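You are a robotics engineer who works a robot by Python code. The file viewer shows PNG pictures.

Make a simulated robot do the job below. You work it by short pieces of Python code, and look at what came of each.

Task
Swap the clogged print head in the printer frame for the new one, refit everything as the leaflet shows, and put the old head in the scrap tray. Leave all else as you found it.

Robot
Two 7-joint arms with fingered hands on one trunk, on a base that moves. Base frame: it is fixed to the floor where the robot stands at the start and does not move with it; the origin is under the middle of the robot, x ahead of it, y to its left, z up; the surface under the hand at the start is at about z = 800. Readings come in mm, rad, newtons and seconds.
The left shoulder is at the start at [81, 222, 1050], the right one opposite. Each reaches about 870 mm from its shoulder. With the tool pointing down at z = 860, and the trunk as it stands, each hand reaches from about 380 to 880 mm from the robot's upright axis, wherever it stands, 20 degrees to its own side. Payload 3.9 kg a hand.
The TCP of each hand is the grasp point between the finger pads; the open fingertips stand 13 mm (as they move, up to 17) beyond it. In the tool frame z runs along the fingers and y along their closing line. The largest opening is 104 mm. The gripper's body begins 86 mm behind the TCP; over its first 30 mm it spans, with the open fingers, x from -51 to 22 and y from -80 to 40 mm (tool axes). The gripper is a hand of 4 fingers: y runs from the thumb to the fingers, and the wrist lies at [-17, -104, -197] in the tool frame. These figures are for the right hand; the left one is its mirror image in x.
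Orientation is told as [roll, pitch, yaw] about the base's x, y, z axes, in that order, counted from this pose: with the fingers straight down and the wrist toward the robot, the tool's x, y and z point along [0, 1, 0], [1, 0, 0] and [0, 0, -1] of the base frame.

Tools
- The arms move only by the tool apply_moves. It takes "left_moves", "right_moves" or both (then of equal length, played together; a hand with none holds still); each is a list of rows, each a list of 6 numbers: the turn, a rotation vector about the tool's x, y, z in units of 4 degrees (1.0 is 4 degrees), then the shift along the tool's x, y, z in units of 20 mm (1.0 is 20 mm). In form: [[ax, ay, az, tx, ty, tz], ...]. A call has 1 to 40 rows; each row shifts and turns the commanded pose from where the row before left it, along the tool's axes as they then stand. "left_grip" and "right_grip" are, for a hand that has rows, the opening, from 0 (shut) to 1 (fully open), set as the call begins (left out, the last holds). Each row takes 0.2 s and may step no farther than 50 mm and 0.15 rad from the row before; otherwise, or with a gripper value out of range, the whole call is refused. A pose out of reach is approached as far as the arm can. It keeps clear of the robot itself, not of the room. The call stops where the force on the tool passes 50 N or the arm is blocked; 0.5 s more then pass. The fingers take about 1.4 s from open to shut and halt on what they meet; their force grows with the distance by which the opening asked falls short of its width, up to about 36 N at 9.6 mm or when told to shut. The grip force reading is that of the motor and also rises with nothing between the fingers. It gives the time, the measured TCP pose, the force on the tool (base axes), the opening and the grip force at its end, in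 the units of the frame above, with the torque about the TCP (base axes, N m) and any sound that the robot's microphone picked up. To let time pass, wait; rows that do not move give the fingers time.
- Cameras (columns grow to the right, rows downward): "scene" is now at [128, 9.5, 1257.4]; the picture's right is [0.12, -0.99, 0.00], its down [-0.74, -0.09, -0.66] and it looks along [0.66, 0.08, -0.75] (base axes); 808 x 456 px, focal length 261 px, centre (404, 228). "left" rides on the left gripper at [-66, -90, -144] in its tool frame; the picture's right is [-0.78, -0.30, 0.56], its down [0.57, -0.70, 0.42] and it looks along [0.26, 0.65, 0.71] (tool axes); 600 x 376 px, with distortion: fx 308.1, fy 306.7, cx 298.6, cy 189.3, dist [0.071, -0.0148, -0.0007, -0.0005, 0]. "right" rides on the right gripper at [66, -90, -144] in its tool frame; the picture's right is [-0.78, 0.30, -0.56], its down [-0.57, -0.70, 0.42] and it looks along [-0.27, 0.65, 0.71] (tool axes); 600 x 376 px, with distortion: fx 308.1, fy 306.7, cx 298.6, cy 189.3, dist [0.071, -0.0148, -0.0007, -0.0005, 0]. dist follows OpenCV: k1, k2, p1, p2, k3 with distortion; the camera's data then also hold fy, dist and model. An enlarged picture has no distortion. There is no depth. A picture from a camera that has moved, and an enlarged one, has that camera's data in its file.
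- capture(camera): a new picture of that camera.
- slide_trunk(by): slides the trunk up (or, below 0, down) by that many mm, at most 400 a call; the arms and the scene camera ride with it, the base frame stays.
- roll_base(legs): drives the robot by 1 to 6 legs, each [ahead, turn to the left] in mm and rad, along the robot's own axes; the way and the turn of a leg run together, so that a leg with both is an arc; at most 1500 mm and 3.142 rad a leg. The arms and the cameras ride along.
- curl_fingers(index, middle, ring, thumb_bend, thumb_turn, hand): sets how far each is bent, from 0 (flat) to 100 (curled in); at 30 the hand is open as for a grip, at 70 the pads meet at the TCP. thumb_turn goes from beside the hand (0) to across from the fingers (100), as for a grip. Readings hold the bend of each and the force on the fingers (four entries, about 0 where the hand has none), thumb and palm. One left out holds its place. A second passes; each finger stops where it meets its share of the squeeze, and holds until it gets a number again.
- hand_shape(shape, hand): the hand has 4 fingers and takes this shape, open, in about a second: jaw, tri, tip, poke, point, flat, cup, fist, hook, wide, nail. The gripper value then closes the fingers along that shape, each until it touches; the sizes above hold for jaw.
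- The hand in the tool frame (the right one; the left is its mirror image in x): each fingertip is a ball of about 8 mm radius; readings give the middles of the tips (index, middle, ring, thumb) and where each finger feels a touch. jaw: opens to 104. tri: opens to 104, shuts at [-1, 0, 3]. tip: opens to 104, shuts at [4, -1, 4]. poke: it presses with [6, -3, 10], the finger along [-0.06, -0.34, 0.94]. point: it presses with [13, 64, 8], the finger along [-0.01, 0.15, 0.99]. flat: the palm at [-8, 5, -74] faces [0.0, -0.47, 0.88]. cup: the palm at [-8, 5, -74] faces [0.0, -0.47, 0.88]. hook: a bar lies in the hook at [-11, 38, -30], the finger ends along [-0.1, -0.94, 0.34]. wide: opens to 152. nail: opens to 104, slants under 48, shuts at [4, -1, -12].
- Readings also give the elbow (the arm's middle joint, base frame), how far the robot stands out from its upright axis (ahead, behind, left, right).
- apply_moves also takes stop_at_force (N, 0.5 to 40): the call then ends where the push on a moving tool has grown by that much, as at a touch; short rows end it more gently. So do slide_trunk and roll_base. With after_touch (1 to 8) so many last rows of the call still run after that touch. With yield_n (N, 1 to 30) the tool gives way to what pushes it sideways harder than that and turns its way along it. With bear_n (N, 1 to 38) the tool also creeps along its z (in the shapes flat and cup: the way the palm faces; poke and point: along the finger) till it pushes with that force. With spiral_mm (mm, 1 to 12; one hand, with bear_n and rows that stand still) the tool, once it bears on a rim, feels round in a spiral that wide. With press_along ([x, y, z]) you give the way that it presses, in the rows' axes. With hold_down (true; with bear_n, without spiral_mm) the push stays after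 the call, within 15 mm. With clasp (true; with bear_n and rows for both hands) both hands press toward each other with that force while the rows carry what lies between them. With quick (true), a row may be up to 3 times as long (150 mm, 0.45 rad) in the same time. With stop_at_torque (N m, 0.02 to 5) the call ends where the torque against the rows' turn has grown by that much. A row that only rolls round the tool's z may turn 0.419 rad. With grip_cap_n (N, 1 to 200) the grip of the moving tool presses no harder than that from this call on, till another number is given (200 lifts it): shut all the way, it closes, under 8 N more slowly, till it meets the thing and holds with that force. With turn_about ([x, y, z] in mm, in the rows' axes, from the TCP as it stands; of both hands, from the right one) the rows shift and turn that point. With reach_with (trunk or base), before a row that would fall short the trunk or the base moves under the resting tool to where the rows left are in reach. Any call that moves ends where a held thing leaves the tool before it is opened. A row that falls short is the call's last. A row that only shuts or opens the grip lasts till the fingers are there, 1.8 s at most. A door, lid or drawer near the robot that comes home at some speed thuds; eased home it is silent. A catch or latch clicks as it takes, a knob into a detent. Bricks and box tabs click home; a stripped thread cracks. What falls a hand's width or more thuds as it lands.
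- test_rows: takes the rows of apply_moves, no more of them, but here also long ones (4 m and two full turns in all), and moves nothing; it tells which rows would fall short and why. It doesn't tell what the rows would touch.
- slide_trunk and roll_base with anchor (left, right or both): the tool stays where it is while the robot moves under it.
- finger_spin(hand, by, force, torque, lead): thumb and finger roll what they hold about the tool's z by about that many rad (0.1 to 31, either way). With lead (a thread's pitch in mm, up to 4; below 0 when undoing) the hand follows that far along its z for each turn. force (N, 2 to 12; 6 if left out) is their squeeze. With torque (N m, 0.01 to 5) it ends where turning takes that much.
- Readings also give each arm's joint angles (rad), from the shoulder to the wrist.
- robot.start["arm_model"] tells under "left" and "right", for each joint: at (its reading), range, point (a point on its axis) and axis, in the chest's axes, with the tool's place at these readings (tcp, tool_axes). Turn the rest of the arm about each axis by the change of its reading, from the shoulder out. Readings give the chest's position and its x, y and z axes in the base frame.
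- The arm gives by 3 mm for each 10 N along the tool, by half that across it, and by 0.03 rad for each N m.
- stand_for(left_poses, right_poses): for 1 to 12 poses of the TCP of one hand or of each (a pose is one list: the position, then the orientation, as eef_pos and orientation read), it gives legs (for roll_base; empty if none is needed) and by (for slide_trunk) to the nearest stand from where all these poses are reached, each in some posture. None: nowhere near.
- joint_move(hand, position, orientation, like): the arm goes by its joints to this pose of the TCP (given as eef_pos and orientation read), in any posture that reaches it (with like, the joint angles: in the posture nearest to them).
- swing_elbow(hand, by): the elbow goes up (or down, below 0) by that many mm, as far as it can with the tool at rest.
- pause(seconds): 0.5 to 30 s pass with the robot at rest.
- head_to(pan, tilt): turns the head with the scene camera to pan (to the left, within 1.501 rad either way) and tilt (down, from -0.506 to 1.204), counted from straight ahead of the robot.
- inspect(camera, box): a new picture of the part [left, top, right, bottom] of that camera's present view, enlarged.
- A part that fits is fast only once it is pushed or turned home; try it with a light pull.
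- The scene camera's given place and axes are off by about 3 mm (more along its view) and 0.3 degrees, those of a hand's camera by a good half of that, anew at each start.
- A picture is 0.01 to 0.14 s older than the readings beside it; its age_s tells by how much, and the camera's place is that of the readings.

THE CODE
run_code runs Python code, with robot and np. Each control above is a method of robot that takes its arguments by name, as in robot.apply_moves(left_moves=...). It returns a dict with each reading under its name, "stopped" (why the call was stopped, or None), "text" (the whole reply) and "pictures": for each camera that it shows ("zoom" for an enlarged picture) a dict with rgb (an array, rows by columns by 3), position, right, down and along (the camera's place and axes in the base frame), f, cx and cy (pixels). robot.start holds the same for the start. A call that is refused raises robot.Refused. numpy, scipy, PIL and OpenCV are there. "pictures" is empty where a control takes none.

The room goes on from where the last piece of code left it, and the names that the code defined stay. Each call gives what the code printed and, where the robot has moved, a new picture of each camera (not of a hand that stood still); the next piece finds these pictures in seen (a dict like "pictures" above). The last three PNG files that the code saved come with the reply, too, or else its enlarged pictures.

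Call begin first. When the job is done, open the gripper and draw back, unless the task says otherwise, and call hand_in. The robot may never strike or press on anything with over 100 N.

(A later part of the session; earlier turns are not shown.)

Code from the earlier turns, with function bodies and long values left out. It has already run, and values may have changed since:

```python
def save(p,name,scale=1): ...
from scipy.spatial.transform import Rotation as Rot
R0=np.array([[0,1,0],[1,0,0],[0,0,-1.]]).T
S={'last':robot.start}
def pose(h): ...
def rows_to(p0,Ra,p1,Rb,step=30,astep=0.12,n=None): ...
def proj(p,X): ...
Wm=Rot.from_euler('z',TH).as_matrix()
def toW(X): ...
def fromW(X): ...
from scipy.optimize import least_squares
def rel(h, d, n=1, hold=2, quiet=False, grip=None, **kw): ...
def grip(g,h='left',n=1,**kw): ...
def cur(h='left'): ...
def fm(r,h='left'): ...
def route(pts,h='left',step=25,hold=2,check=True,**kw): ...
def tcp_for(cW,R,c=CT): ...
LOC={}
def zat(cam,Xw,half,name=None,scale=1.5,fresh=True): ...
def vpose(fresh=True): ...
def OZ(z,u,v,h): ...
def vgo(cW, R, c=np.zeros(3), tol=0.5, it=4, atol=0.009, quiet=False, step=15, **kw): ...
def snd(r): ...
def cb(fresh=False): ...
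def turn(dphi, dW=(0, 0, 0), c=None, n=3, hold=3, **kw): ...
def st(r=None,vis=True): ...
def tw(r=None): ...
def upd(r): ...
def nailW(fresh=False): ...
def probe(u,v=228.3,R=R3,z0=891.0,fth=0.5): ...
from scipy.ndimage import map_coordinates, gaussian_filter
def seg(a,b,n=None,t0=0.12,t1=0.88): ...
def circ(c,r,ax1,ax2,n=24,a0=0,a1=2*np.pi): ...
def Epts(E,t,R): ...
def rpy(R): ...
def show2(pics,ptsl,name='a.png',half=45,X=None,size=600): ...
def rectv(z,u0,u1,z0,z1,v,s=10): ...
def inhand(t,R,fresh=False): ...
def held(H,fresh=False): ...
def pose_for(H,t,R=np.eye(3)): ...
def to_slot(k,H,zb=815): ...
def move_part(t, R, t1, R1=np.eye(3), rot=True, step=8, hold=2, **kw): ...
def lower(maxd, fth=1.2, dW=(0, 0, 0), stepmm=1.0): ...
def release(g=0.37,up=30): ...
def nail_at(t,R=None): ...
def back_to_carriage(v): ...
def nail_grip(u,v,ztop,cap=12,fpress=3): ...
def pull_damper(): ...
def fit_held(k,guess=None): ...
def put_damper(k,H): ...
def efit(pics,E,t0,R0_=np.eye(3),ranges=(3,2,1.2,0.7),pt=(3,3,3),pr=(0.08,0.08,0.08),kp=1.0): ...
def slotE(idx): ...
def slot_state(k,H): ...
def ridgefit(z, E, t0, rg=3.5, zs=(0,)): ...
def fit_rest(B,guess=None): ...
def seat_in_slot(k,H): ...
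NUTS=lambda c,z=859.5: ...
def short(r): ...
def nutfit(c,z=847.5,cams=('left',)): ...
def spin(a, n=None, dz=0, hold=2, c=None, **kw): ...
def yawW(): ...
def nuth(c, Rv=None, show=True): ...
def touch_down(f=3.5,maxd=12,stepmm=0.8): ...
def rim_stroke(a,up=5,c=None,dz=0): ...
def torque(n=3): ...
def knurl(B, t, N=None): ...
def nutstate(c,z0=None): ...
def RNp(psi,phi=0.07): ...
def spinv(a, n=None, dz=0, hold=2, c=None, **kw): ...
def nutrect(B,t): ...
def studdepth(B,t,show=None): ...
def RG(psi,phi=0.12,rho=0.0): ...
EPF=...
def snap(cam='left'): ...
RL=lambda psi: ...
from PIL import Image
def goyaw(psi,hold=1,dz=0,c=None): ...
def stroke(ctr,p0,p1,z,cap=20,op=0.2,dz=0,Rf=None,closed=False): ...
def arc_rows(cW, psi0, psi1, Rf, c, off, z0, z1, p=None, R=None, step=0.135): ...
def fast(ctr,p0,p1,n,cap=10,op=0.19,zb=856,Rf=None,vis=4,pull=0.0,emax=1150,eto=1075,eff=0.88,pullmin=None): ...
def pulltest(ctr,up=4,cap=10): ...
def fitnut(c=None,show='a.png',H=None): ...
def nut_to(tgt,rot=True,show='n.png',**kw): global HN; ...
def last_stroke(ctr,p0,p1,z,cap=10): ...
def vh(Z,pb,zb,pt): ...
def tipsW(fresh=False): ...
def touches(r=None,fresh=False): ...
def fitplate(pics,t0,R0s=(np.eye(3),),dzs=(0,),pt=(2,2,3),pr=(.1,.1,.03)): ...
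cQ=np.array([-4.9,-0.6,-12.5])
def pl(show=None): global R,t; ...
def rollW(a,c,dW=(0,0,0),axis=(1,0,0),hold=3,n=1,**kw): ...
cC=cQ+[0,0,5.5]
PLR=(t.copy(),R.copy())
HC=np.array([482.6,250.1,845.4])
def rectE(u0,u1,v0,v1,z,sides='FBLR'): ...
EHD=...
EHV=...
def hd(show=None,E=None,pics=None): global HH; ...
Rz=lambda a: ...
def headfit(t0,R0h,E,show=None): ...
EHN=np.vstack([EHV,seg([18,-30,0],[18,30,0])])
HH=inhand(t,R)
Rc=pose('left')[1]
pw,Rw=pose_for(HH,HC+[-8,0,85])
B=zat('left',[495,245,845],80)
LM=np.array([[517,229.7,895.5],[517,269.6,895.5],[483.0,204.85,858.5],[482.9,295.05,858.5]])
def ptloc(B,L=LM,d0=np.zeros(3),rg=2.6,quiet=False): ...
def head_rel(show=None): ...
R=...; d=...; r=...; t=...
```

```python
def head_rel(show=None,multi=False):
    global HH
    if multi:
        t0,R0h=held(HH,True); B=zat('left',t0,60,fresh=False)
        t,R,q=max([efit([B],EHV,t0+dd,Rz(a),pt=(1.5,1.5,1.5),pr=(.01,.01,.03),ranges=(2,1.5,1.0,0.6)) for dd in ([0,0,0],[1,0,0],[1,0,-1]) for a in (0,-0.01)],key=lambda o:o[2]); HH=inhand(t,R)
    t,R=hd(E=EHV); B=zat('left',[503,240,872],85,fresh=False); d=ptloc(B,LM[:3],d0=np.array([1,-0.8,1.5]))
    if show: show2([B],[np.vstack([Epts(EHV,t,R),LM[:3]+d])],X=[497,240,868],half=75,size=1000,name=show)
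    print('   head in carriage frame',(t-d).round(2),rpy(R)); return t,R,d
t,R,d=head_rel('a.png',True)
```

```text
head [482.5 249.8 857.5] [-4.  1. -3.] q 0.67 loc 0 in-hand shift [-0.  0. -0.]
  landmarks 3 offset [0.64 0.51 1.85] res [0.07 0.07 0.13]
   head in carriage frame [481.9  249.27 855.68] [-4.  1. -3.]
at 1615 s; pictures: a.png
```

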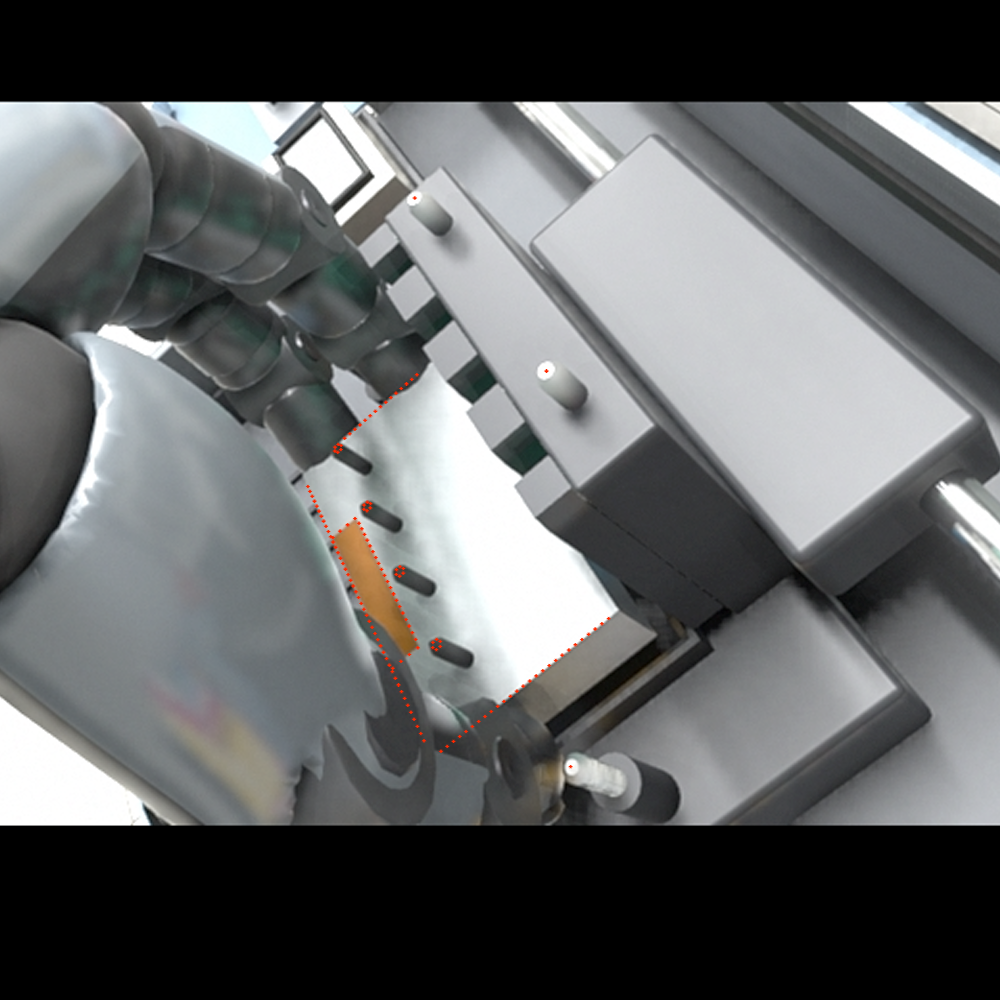

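```python
for z in (852,849.5,847.5,846,845,844.3):
    r=move_part(t,R,np.array([482.6,249.95,z])+d,rot=False,step=2,hold=3,stop_at_force=4); print(z,r['stopped'],r['left_finger forces'],fm(r).round(1),snd(r)); t,R,d=head_rel()
    if r['stopped'] or fm(r)[2]>1.5: break
touches(); t,R,d=head_rel('a.png')
```

```text
852 None [5.4, 4.2, 0.0, 0.0, 9.5, 0.1] [-0.2  0.1 -0.3] []
  head [484.  249.1 853.6] [ -2.  -1. -14.] q 0.72 loc 0 in-hand shift [-0.5 -0.1  0.2]
  landmarks 3 offset [ 2.52 -2.47  5.69] res [1.74 2.32 0.45]
   head in carriage frame [481.48 251.57 847.86] [ -2.  -1. -14.]
849.5 None [5.4, 4.1, 0.0, 0.1, 9.3, 0.1] [-0.6  0.1 -0.4] []
  head [484.5 249.5 856. ] [ -3.  -5. -15.] q 0.64 loc 0 in-hand shift [ 0.1  0.  -0.1]
  landmarks 3 offset [0.37 0.93 1.56] res [0.16 0.13 0.5 ]
   head in carriage frame [484.18 248.57 854.45] [ -3.  -5. -15.]
847.5 None [5.3, 4.4, 0.1, 0.1, 9.3, 0.0] [ 0.6  0.2 -0.1] []
  head [483.5 250.5 848.3] [-2. -8. -5.] q 0.69 loc 0 in-hand shift [ 0.3  0.  -0.1]
  landmarks 3 offset [1.02 1.14 0.87] res [0.12 0.07 0.24]
   head in carriage frame [482.52 249.38 847.43] [-2. -8. -5.]
846 None [5.1, 4.5, 0.0, 0.0, 9.4, 0.0] [0.6 0.1 0. ] []
  head [483.9 248.8 848.1] [-1. -8. -6.] q 0.69 loc 0 in-hand shift [-0. -0.  0.]
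  landmarks 3 offset [ 1.33 -1.11  2.27] res [0.25 0.11 2.56]
   head in carriage frame [482.61 249.91 845.79] [-1. -8. -6.]
845 None [5.5, 3.9, 0.0, 0.1, 9.9, 0.0] [ 0.6 -0.5 -0.1] []
  head [482.4 249.1 846.7] [-3. -8. -5.] q 0.68 loc 0 in-hand shift [-0.  -0.  -0.1]
  landmarks 3 offset [ 0.15 -1.5   1.19] res [0.27 0.1  2.66]
   head in carriage frame [482.27 250.59 845.51] [-3. -8. -5.]
844.3 None [5.5, 5.8, 0.1, 0.0, 9.9, 0.1] [0.1 1.  2.7] []
  head [483.5 249.4 846.9] [  0.  -5. -11.] q 0.70 loc 0 in-hand shift [-0.  -0.1  0.1]
  landmarks 3 offset [ 1.01 -1.69  2.88] res [0.44 0.09 3.  ]
   head in carriage frame [482.46 251.13 844.05] [  0.  -5. -11.]
   tips [[492.6, 285.9, 844.2], [471.3, 285.6, 844.0], [446.8, 249.5, 910.4], [472.8, 214.0, 842.7]]
   touch [[492.7, 280.6, 843.3], [470.7, 281.3, 840.9], None, [472.6, 219.2, 842.0]] [5.5, 5.8, 0.1, 0.0, 9.9, 0.1] F [0.1 1.  2.7] gap 55.2
  head [483.5 249.4 846.9] [ -0.  -4. -12.] q 0.67 loc 0 in-hand shift [-0. -0. -0.]
  landmarks 3 offset [ 0.97 -1.51  2.74] res [0.4  0.08 3.04]
   head in carriage frame [482.48 250.95 844.19] [ -0.  -4. -12.]
at 1622 s; pictures: scene, left, a.png
```

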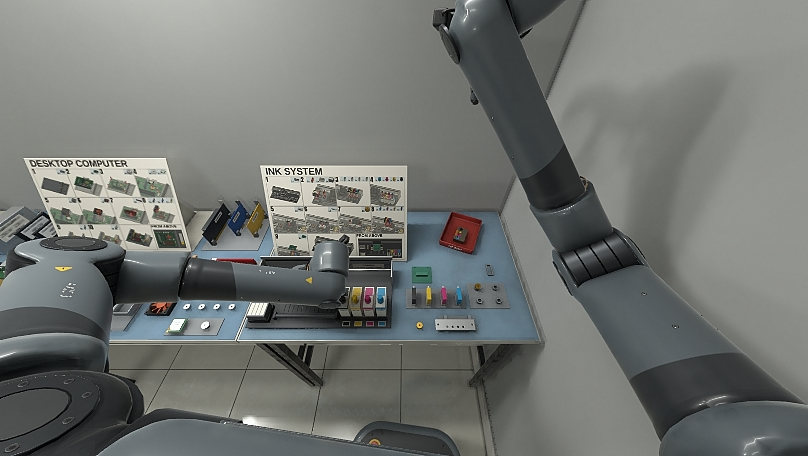

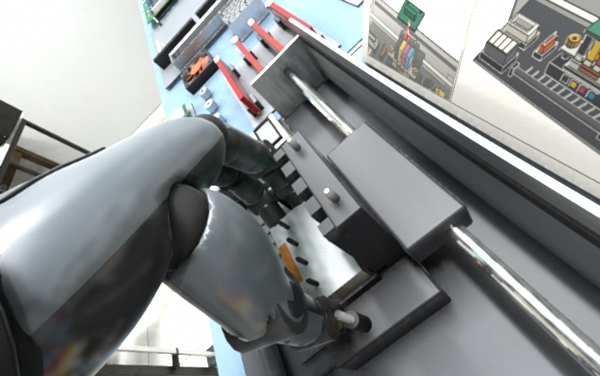

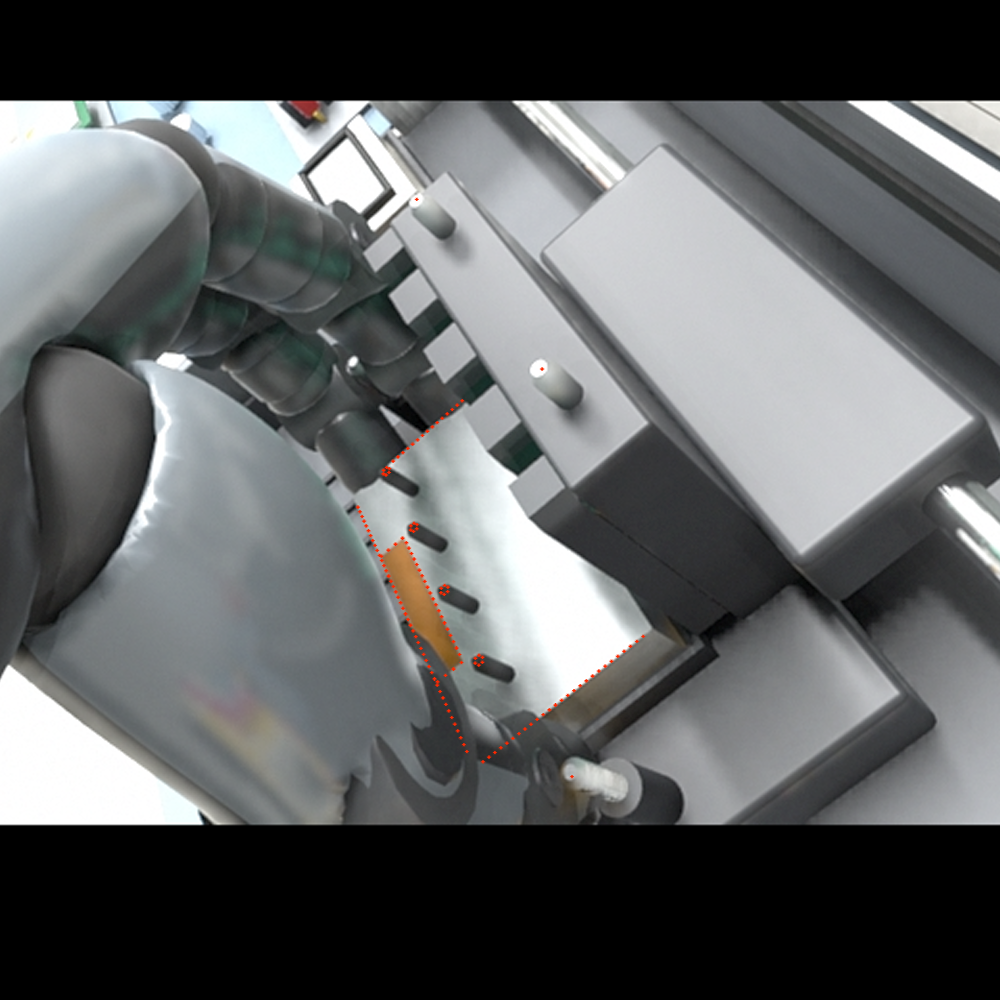

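```python
r=grip(0.62,n=3); print(r['left_finger forces'],fm(r).round(1),snd(r))
r=rel('left',[0,0,22],n=8,hold=1,stop_at_force=5)
if not r['stopped']:
    rel('left',[-3,0,55],n=4,hold=0)
    route([([470,290,930],RG(0.7,0,0)),([470,310,925],RG(0,0,0))],step=20)
    A=zat('scene',[483,250,840],65); B=zat('left',[490,250,855],80); print(LOC['left']['n'],LOC['scene']['n'])
    d=ptloc(B); t,R,q=efit([B,A],EHD,HC,pt=(2,2,2),pr=(.03,.03,.03)); print(t.round(2),rpy(R),q,'rel',(t-d).round(2))
    show2([A,B],[Epts(EHD,t,R)]*2,X=t,half=55,size=750)
```

```text
l t1623.3 W [477.7 251.  845. ] o(mrad) [  -9.  -15. 1439.] F [-0.4  0.1  0.4] gap 65.2 gF 0.0   
[0.2, 0.5, 0.0, 0.0, 0.1, 0.0] [-0.1  0.2  1.2] []
l t1625.3 W [478.7 250.5 867. ] o(mrad) [  -9.  -14. 1435.] F [-0.4  0.1 -0.1] gap 65.2 gF 0.0   
l t1626.5 W [474.1 249.7 922.5] o(mrad) [  -9.  -14. 1435.] F [-0.3 -1.  -0.7] gap 65.2 gF 0.1   
l t1629.6 W [469.3 309.6 924.7] o(mrad) [12. -2.  0.] F [-0.8 -0.6 -0.4] gap 65.2 gF 0.1   
  elbow [109.1, 507.1, 1357.0] [0.705, 1.841, -1.623, 2.262, 0.005, -0.559, 1.838]
265 289
  landmarks 3 offset [-0.43  0.19  0.82] res [0.3  0.09 0.2 ]
[482.6  249.58 845.24] [  5. -16.  -5.] 0.8376288659793815 rel [483.02 249.38 844.42]
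at 1630 s; pictures: scene, left, a.png
```

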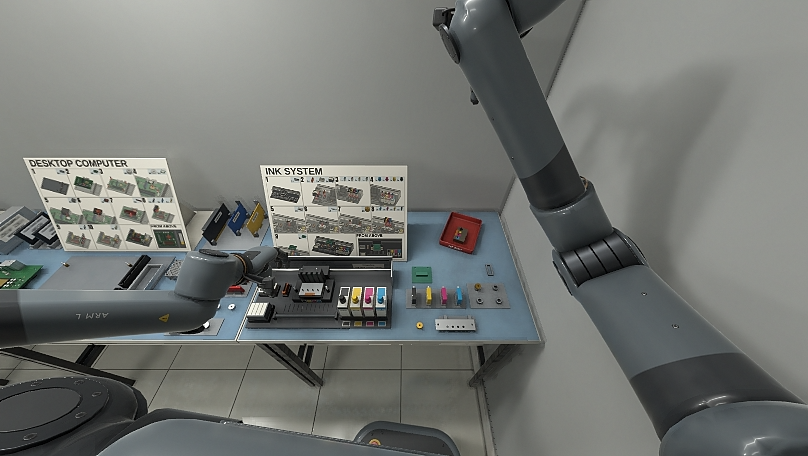

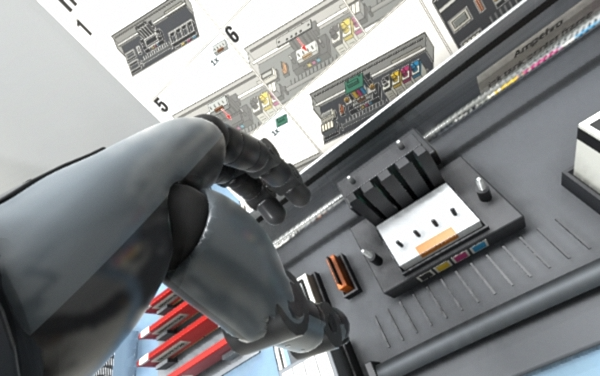

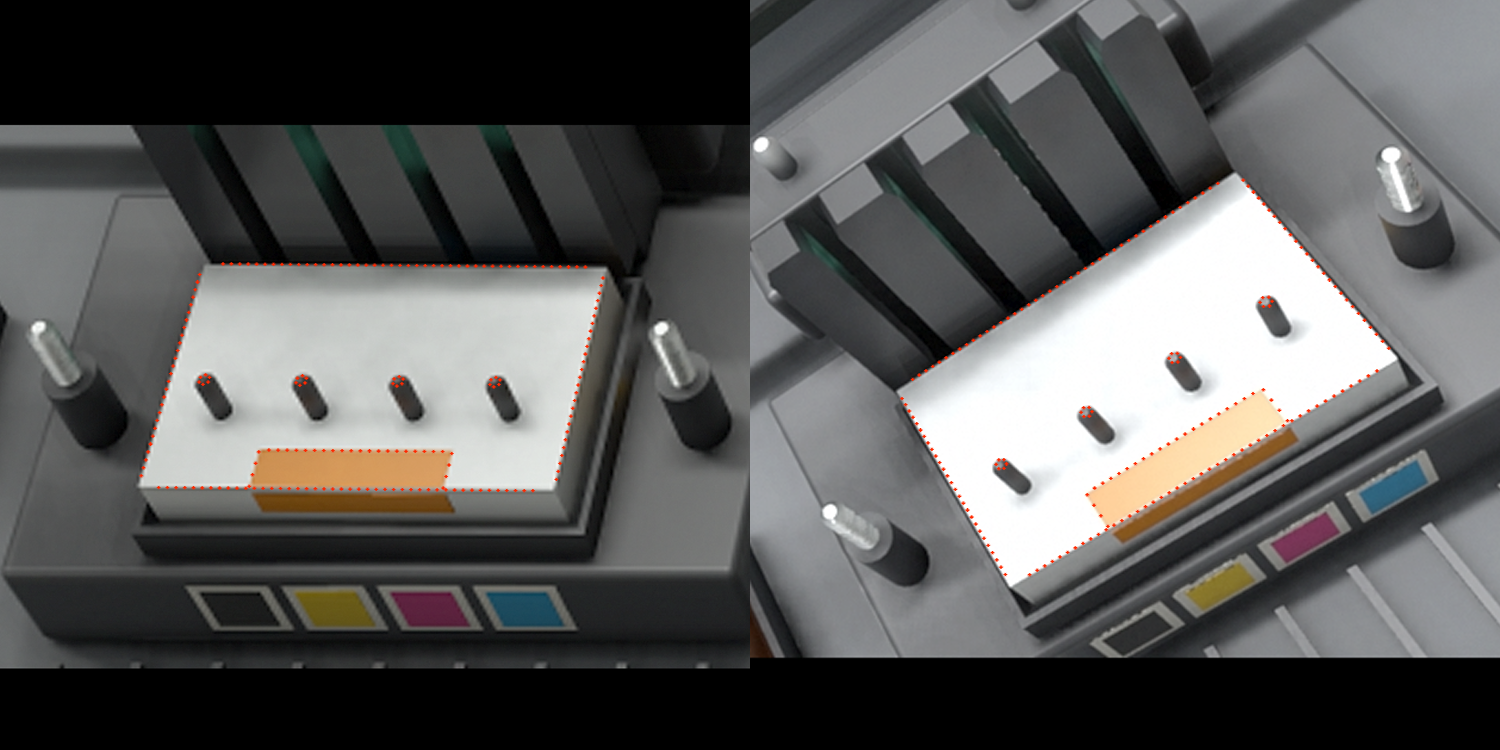

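```python
r=upd(robot.swing_elbow(hand='left',by=-220)); print(r['left_elbow'],r['left_joint angles'])
r=upd(robot.hand_shape(shape='nail',hand='left')); r=grip(0.33,n=2)
RPN=RG(0.24,0.01,-0.09); t,R=PLR[0].copy(),Rz(-0.003)
def platefit_flat(t0,R0p,show=None):
    B=zat('left',t0,80)
    res=[efit([B],EPF,np.array(t0)+d,R0p,pt=(2,2,2),pr=(.002,.002,.03),ranges=(2.5,1.5,1.0,0.6)) for d in ([0,0,0],[2,0,0],[-2,0,0],[0,2,0],[0,-2,0])]
    t,R,q=max(res,key=lambda o:o[2]); print('  plate',t.round(1),rpy(R),'q %.2f'%q)
    if show: show2([B],[Epts(EPF,t,R)],X=t,half=65,size=800,name=show)
    return t,Rz(Rot.from_matrix(R).as_euler('xyz')[2])
route([([450,200,950],RG(0.1,0,0)),([405,-20,935],RPN),(tcp_for(t+[0,44.5,60],RPN,cQ),RPN)],step=25)
t,R=platefit_flat(t,R)
for dz in (22,10,4.6):
    for it in range(2):
        p,Rt=vpose(False); Rw=RG(0.24+Rot.from_matrix(R).as_euler('xyz')[2],0.01,-0.09); pw=tcp_for(t+R@[0.5,44.0,dz],Rw,cQ)
        r=upd(robot.apply_moves(left_moves=rows_to(p,Rt,fromW(pw),Rw,5,0.05)+[[0]*6]*2,stop_at_force=2.5)); t,R=platefit_flat(t,R,'a.png')
        if r['stopped']: break
    print(dz,'tips in plate frame',((tipsW()-t)@R)[[0,3]].round(1).tolist(),r['left_finger forces'],r['stopped'])
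    if r['stopped']: break
```

```text
[-15.4, 457.8, 1136.0] [-0.457, 0.962, -0.101, 2.272, 0.375, -1.0, 0.737]
l t1635.5 W [469.7 309.2 925. ] o(mrad) [ 7. -1.  3.] F [ 0.2 -0.4 -0.1] gap 34.5 gF 0.0   
l t1640.2 W [396.  -97.7 861.9] o(mrad) [-87.  -7. 238.] F [-0.1 -0.5  0.8] gap 34.9 gF 0.1   
  elbow [111.3, 230.7, 1004.8] [0.103, 0.138, -1.126, 1.782, -0.497, -1.576, 1.518]
  plate [ 394.7 -146.5  814.4] [-0.  0.  1.] q 0.97
  plate [ 395.2 -146.7  814.3] [-0.  0.  2.] q 0.95
  plate [ 394.3 -146.6  814.7] [-0.  0.  1.] q 0.94
22 tips in plate frame [[25.4, 46.4, 21.8], [-25.3, 41.4, 22.5]] [0.1, 0.0, 0.0, 0.0, 0.1, 0.1] None
  plate [ 394.5 -146.5  814. ] [-0.  0. -0.] q 0.99
  plate [ 394.8 -146.9  814.4] [-0.  0.  2.] q 0.96
10 tips in plate frame [[26.1, 47.0, 10.6], [-24.6, 42.4, 11.7]] [0.0, 0.1, 0.1, 0.0, 0.1, 0.0] None
  plate [ 394.1 -146.8  814.8] [-0.  0.  1.] q 0.98
  plate [ 393.3 -146.8  814.9] [-0.  0. -1.] q 0.98
4.6 tips in plate frame [[25.3, 46.4, 4.5], [-25.4, 41.5, 5.3]] [0.0, 0.0, 0.0, 0.0, 0.0, 0.0] None
at 1647 s; pictures: scene, left, a.png
```

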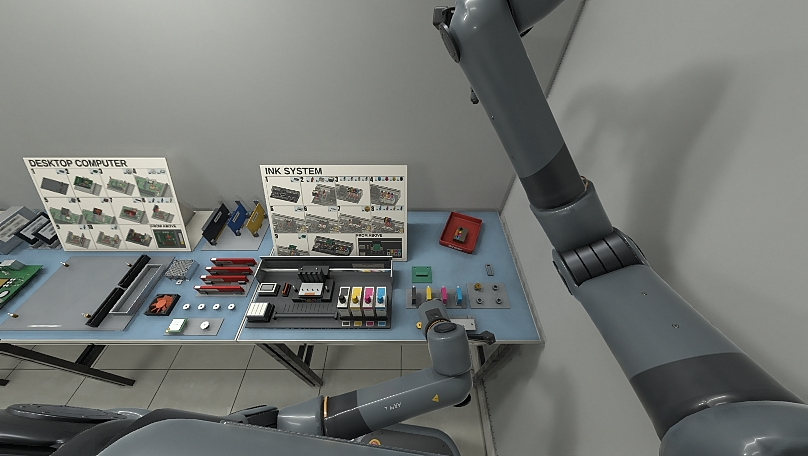

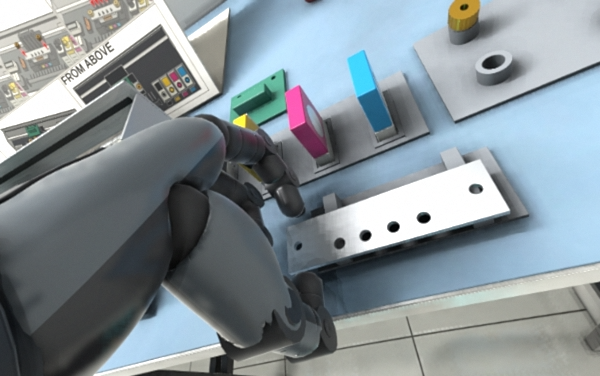

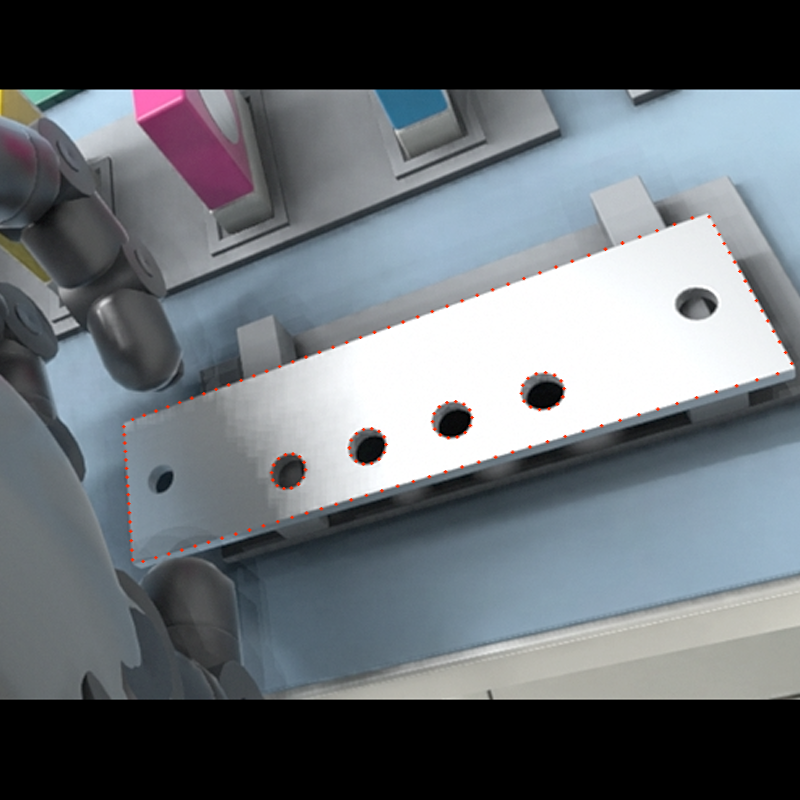

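```python
rel('left',[0,0.6,-0.7],hold=2,quiet=True)
r=grip(0.27,n=2,grip_cap_n=5); r=grip(0.19,n=4,grip_cap_n=5); pl(); print(((tipsW()-t)@R)[[0,3]].round(1).tolist(),r['left_finger forces'])
r=grip(0.12,n=4,grip_cap_n=12); pl(); print(((tipsW()-t)@R)[[0,3]].round(1).tolist(),r['left_finger forces'],fm(r).round(1))
for i in range(3):
    r=rel('left',[0,0,2],hold=3,quiet=True); pl(); print(((tipsW()-t)@R)[[0,3]].round(1).tolist(),r['left_finger forces'],fm(r).round(1))
pl('a.png');
```

```text
l t1649.0 W [395.3 -97.1 805.2] o(mrad) [-83. -13. 247.] F [0.5 0.4 0.3] gap 28.5 gF 0.1   
l t1650.5 W [394.9 -98.1 805.1] o(mrad) [-83. -13. 247.] F [ 0.5 -0.2  1.1] gap 24.3 gF 4.7   
  plate [ 395.  -146.5  815.2] [-40.  14.  -4.] q 0.94 ends z 813.1 817.3
[[18.9, 44.6, 4.9], [-19.0, 43.4, 5.2]] [4.5, 0.1, 0.1, 0.0, 3.6, 0.1]
l t1651.5 W [395. -98. 805.] o(mrad) [-83. -13. 247.] F [-0.4  0.   0.9] gap 24.0 gF 5.3   
  plate [ 395.1 -146.3  815.4] [-49.  12.  -4.] q 0.93 ends z 812.9 818.0
[[18.8, 44.5, 5.0], [-19.1, 43.3, 5.4]] [4.7, 0.0, 0.0, 0.0, 3.7, 0.0] [-0.3  0.   1.2]
  plate [ 395.  -146.8  814.8] [-9.  8. -4.] q 0.93 ends z 814.3 815.2
[[18.8, 44.8, 5.1], [-19.1, 43.6, 5.8]] [4.7, 0.0, 0.0, 0.1, 3.9, 0.1] [-0.3  0.3  0.3]
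  plate [ 394.4 -146.1  816.2] [16.  4. -2.] q 0.93 ends z 817.0 815.4
[[18.9, 45.0, 5.1], [-19.0, 43.9, 5.9]] [4.9, 0.0, 0.0, 0.1, 4.8, 0.0] [-0.2  0.1 -0.4]
  plate [ 393.9 -146.3  816.8] [ 41.  20. -17.] q 0.94 ends z 819.0 814.7
[[18.6, 44.0, 4.3], [-19.3, 44.1, 4.8]] [6.4, 0.1, 0.1, 0.0, 6.4, 0.0] [-0.  -0.  -0.4]
  plate [ 393.9 -146.4  816.9] [ 40.  20. -18.] q 0.93 ends z 819.0 814.8
at 1654 s; pictures: scene, left, a.png
```

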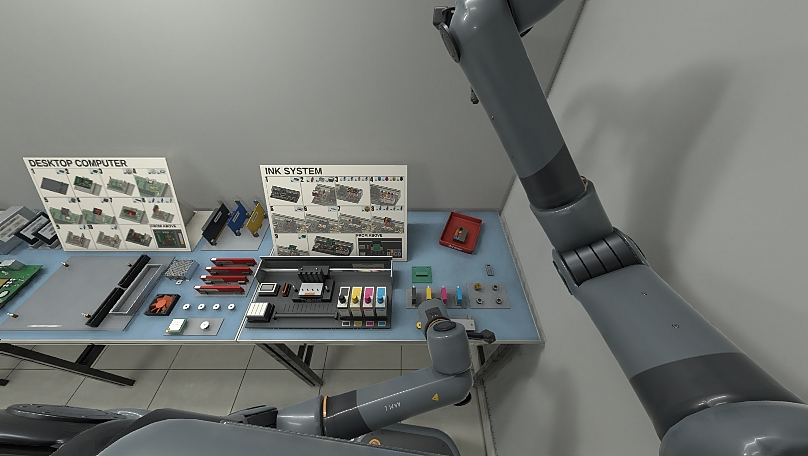

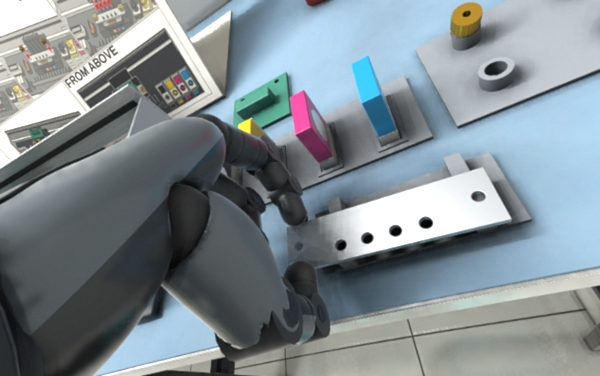

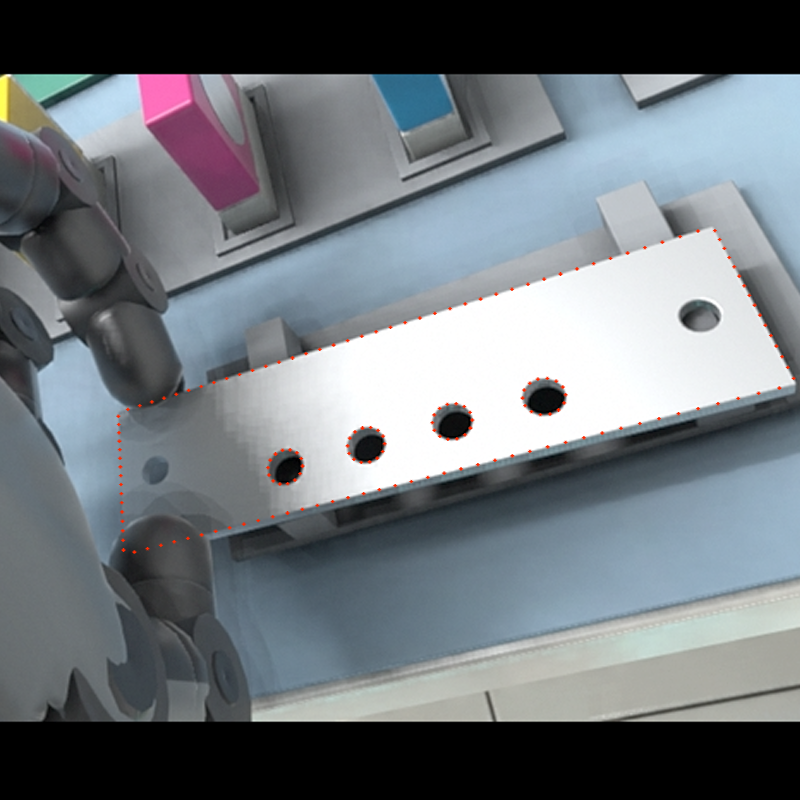

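```python
r=upd(robot.pause(seconds=2)); pl(); print(r['left_finger forces'])
for i in range(4):
    if (t+R@[0,-52,0])[2]>818: break
    r=rollW(-0.04,cC,hold=5); pl(); print(((tipsW()-t)@R)[[0,3]].round(1).tolist(),r['left_finger forces'],fm(r).round(1))
r=upd(robot.pause(seconds=2)); pl(); print(r['left_finger forces'])
r=rel('left',[0,0,6],n=3,hold=5); pl('a.png'); print(((tipsW()-t)@R)[[0,3]].round(1).tolist(),r['left_finger forces'],fm(r).round(1))
```

```text
plate [ 393.1 -146.   816.8] [ 35.   8. -31.] q 0.93 ends z 818.6 815.0
[6.3, 0.1, 0.0, 0.0, 7.1, 0.0]
  plate [ 393.5 -146.2  816.9] [ 15.  37. -22.] q 0.92 ends z 817.7 816.1
[[18.8, 45.5, 5.7], [-19.2, 43.9, 4.5]] [11.5, 0.0, 0.0, 0.0, 12.6, 0.0] [ 0.1  0.2 -0.6]
  plate [ 394.  -145.4  818.5] [-16.  29. -17.] q 0.92 ends z 817.7 819.3
[[19.0, 45.4, 5.3], [-20.9, 43.0, 4.6]] [10.1, 0.0, 0.0, 0.0, 12.7, 0.0] [-0.  -0.2 -0.5]
  plate [ 393.8 -145.3  818.8] [-24.  22. -22.] q 0.93 ends z 817.5 820.0
[11.9, 0.0, 0.0, 0.0, 14.1, 0.0]
l t1663.0 W [395.5 -97.  815.5] o(mrad) [-157.    8.  246.] F [ 0.1  0.5 -0.4] gap 21.5 gF 12.1   
  plate [ 393.3 -145.5  824.8] [-25.  20. -23.] q 0.94 ends z 823.5 826.1
[[19.0, 45.4, 5.5], [-20.9, 42.8, 5.1]] [12.0, 0.0, 0.0, 0.0, 14.2, 0.0] [-0.1 -0.  -0.6]
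at 1663 s; pictures: scene, left, a.png
```

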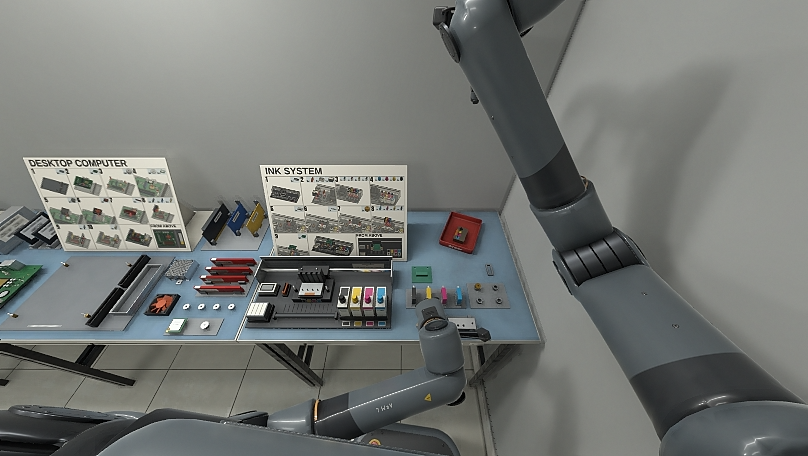

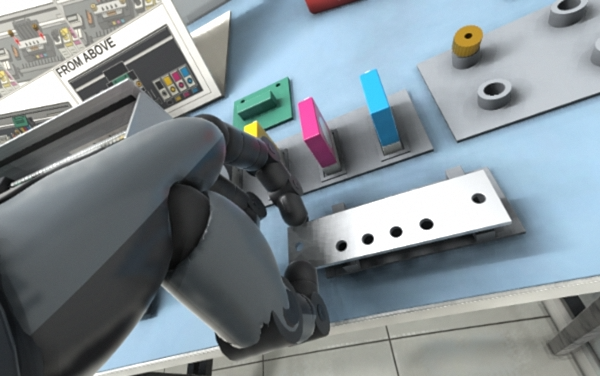

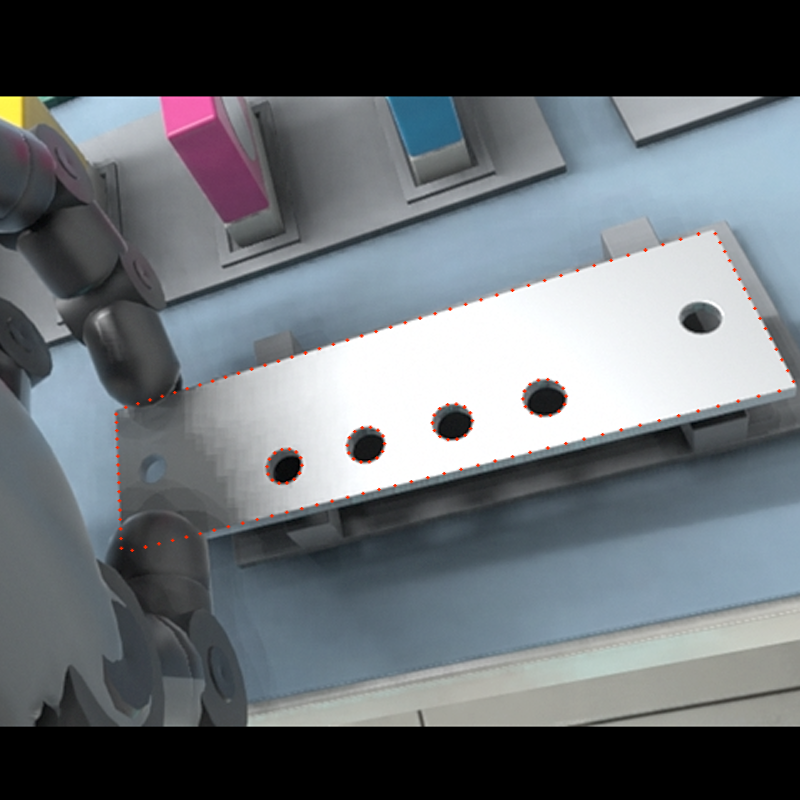

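```python
HP=inhand(t,R); pw,Rw=pose_for(HP,[474,250,905],np.eye(3)); c0=cur(); Rc=pose('left')[1]
r=route([(c0+[0,0,60],Rc),([400,-40,930],Rw),([440,150,935],Rw),([pw[0]-5,pw[1],930],Rw),(pw,Rw)],step=12); print(r['left_finger forces'],snd(r))
def plate_rel(show=None,L=LM[:2]):
    global HP,t,R
    t,R=held(HP,True); pl(); HP=inhand(t,R); B=zat('left',[497,250,872],85,fresh=False); d=ptloc(B,L)
    if d is None: d=np.zeros(3)
    print('   n',LOC['left']['n'],'holes',(t+R@[0,45,-2]).round(1),(t+R@[0,-45,-2]).round(1))
    if show: show2([B],[np.vstack([Epts(EPF,t,R),LM+d])],X=[490,250,865],half=68,size=1000,name=show)
    return t,R,d
t,R,d=plate_rel(L=LM[:3])
r=move_part(t,R,[480,250,880],step=5,stop_at_force=2.5); t,R,d=plate_rel('a.png')
```

```text
l t1673.4 W [473.6 295.7 897.2] o(mrad) [-146.  -22.  268.] F [ 0.  -0.5 -0.6] gap 21.6 gF 10.5   
  elbow [-14.4, 440.8, 1120.6] [-0.447, 0.892, -0.202, 2.208, 0.183, -0.953, 1.096]
[9.5, 0.0, 0.0, 0.0, 13.7, 0.0] []
  plate [474.7 248.2 904.7] [-15. -15.  21.] q 0.95 ends z 903.9 905.5
  landmarks 3 offset [ 2.47  1.15 -2.25] res [0.97 0.05 0.99]
   n 220 holes [473.8 293.2 902. ] [475.7 203.2 903.4]
  plate [479.3 250.2 880.2] [ -5. -13.   0.] q 0.96 ends z 879.9 880.4
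  landmarks 2 offset [-0.45  0.16  1.25] res [0.01 0.01]
   n 123 holes [479.3 295.2 877.9] [479.3 205.2 878.4]
at 1675 s; pictures: scene, left, a.png
```

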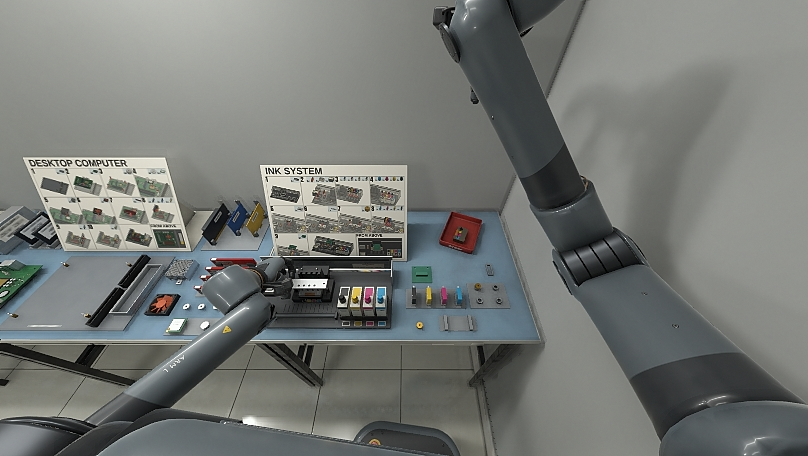

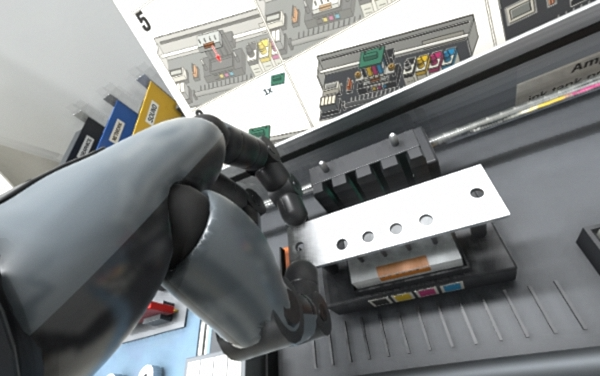

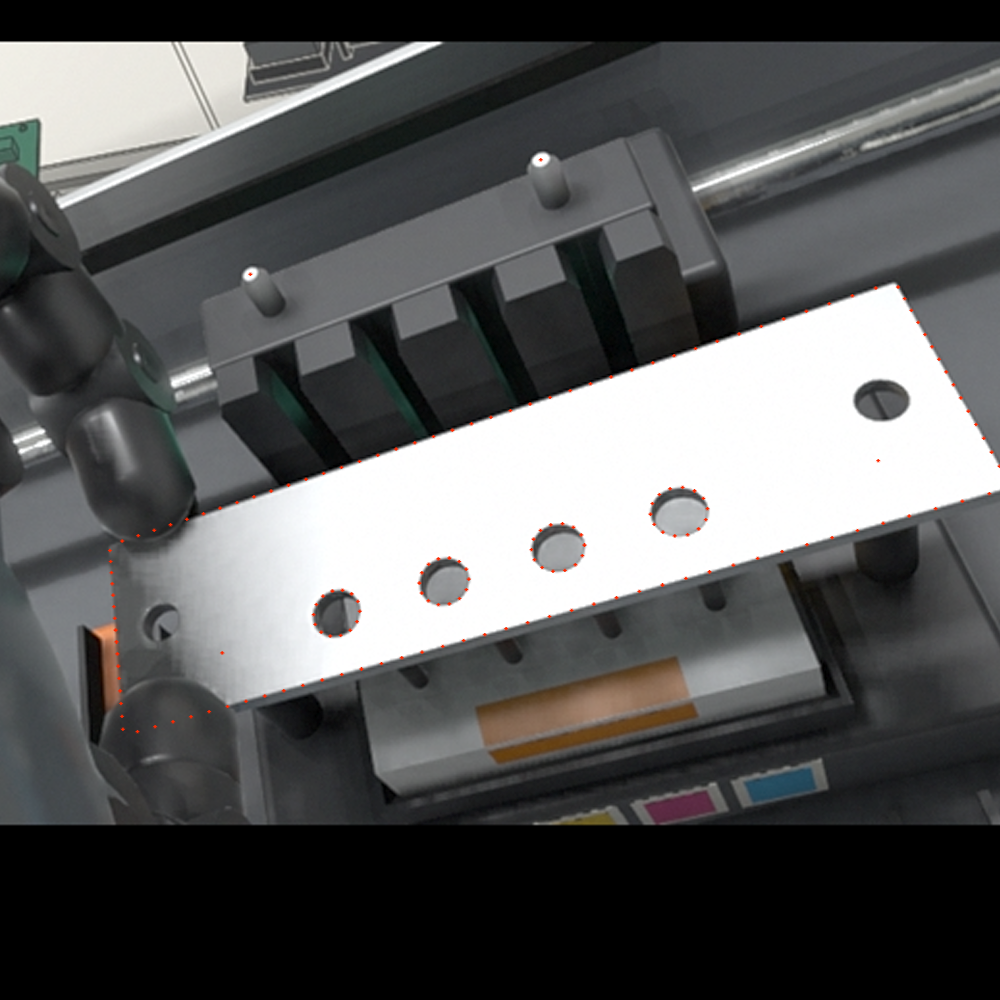

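```python
for z in (868,863,863):
    r=move_part(t,R,[482.8,250.0,z],Rz(-0.004),step=4,hold=3,stop_at_force=2.0); print(r['stopped'],fm(r).round(1),r['left_finger forces']); t,R,d=plate_rel('a.png')
    if r['stopped']: break
B1=zat('left',[483,205,859],14); B2=zat('left',[483,295,859],14); Image.fromarray(np.hstack([B2['rgb'],B1['rgb']])).save('h.png')
```

```text
None [-0.1  0.2 -0.6] [12.9, 0.0, 0.0, 0.0, 16.7, 0.0]
  plate [481.8 250.  868. ] [  7.   7. -17.] q 0.94 ends z 868.4 867.6
  landmarks 2 offset [-0.29  0.18  1.33] res [0.01 0.01]
   n 97 holes [482.5 295.1 866.3] [481.  205.1 865.6]
None [ 0.2  0.  -0.4] [13.0, 0.1, 0.0, 0.1, 16.8, 0.0]
  plate [482.8 250.2 863.3] [ 5.  1. -5.] q 0.94 ends z 863.5 863.0
  landmarks 2 offset [-0.28  0.13  1.32] res [0.02 0.02]
   n 87 holes [483.  295.3 861.5] [482.6 205.3 861. ]
None [-0.  -0.  -0.6] [13.0, 0.1, 0.0, 0.0, 16.8, 0.0]
  plate [482.7 250.2 863.3] [ 4. -0. -6.] q 0.94 ends z 863.5 863.1
  landmarks 2 offset [-0.32  0.13  1.31] res [0.01 0.02]
   n 77 holes [482.9 295.3 861.5] [482.4 205.3 861.1]
at 1679 s; pictures: scene, left, a.png, h.png
```

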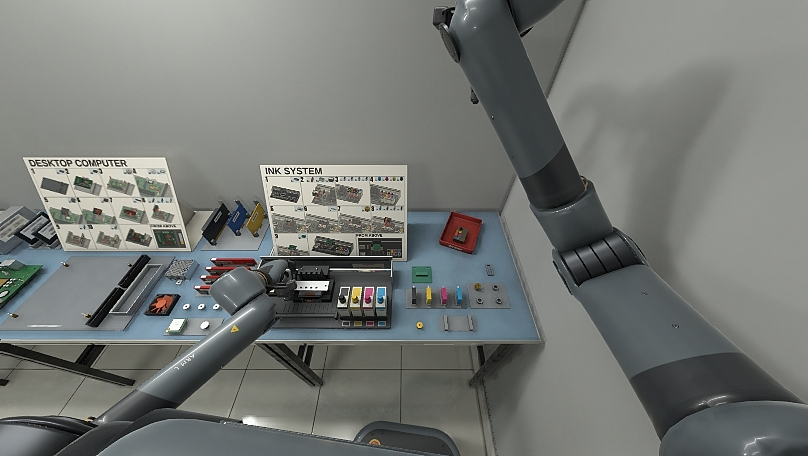

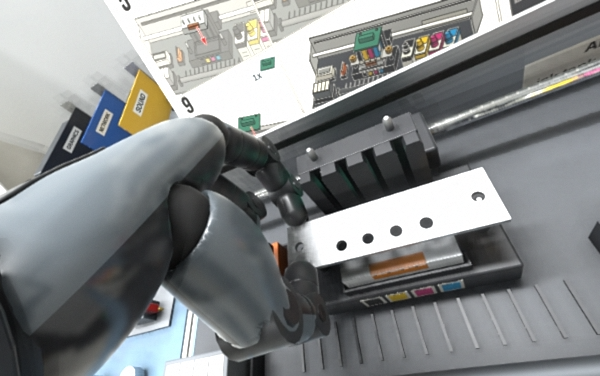

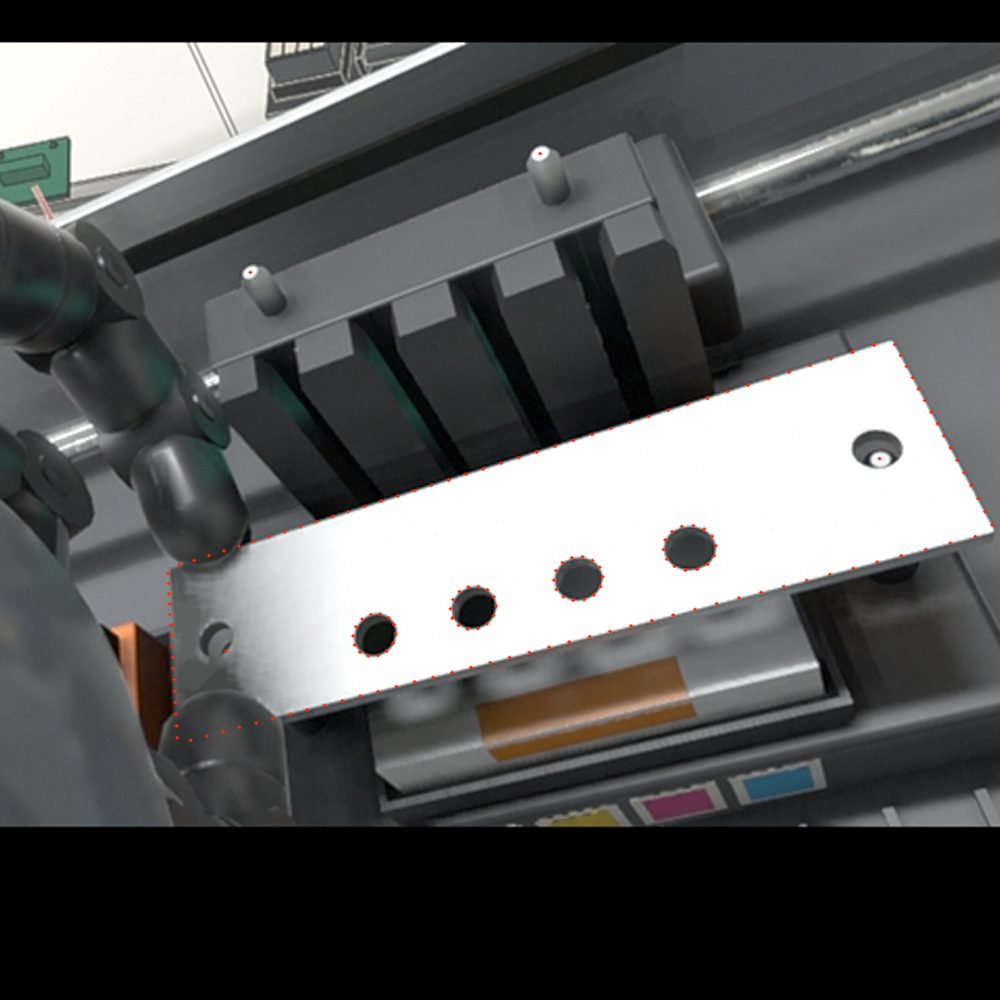

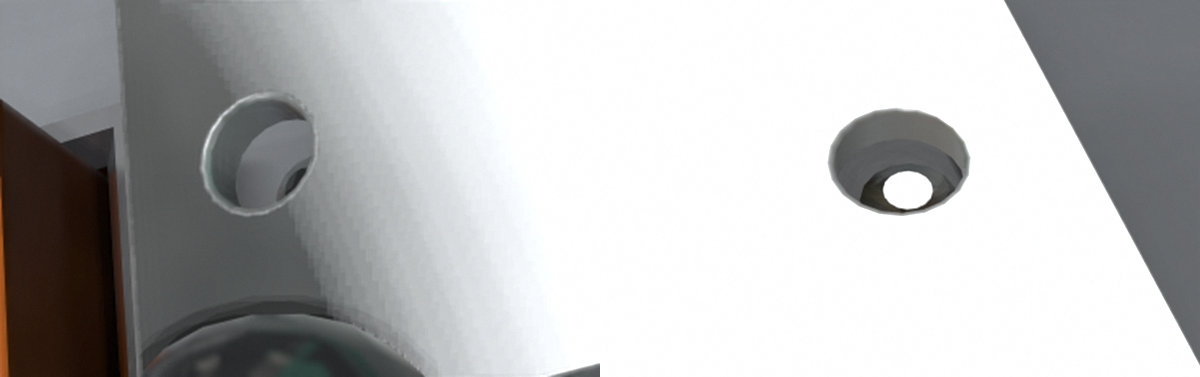

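```python
for z in (861,859,857,855,853,851,849.5):
    r=move_part(t,R,[482.7,250.1,z],Rz(-0.002),rot=False,step=2,hold=3,stop_at_force=3.0); print(z,r['stopped'],fm(r).round(1),r['left_finger forces'],snd(r)); t,R=held(HP,True); pl(); HP=inhand(t,R)
    if r['stopped'] or fm(r)[2]>1.5 or abs(R[2,1])>0.04: break
pl('a.png');
```

```text
861 None [ 0.   0.5 -0.4] [13.0, 0.0, 0.0, 0.1, 17.0, 0.1] []
  plate [483.2 250.7 860.3] [ 1. -5. -9.] q 0.90 ends z 860.4 860.3
859 None [ 0.3  0.  -0.8] [13.1, 0.0, 0.0, 0.0, 17.0, 0.1] []
  plate [482.3 249.7 859.3] [-2. -2. -8.] q 0.95 ends z 859.2 859.5
857 None [ 0.  -0.2 -0.6] [13.0, 0.0, 0.1, 0.1, 16.9, 0.1] []
  plate [482.7 249.9 856.8] [-3. -0. -7.] q 0.94 ends z 856.6 857.0
855 None [-0.2  0.1 -0.8] [9.8, 0.0, 0.0, 0.0, 15.6, 0.1] []
  plate [483.3 249.7 855.3] [-4. -8.  4.] q 0.94 ends z 855.1 855.5
853 None [-0.3 -0.3 -0.5] [10.3, 0.0, 0.0, 0.1, 15.2, 0.0] []
  plate [483.  249.9 853.4] [-9. -0.  8.] q 0.95 ends z 852.9 853.9
851 None [ 0.  -0.1 -0.6] [12.9, 0.0, 0.0, 0.1, 17.4, 0.0] []
  plate [482.1 250.3 851.3] [-3. -2.  9.] q 0.92 ends z 851.1 851.4
849.5 None [-0.1  0.4 -0.7] [12.9, 0.0, 0.1, 0.0, 17.5, 0.0] []
  plate [482.6 250.3 849.5] [-6. -1.  9.] q 0.88 ends z 849.2 849.8
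  plate [482.6 250.2 849.4] [-9. -1.  8.] q 0.89 ends z 848.9 849.9
at 1687 s; pictures: scene, left, a.png
```

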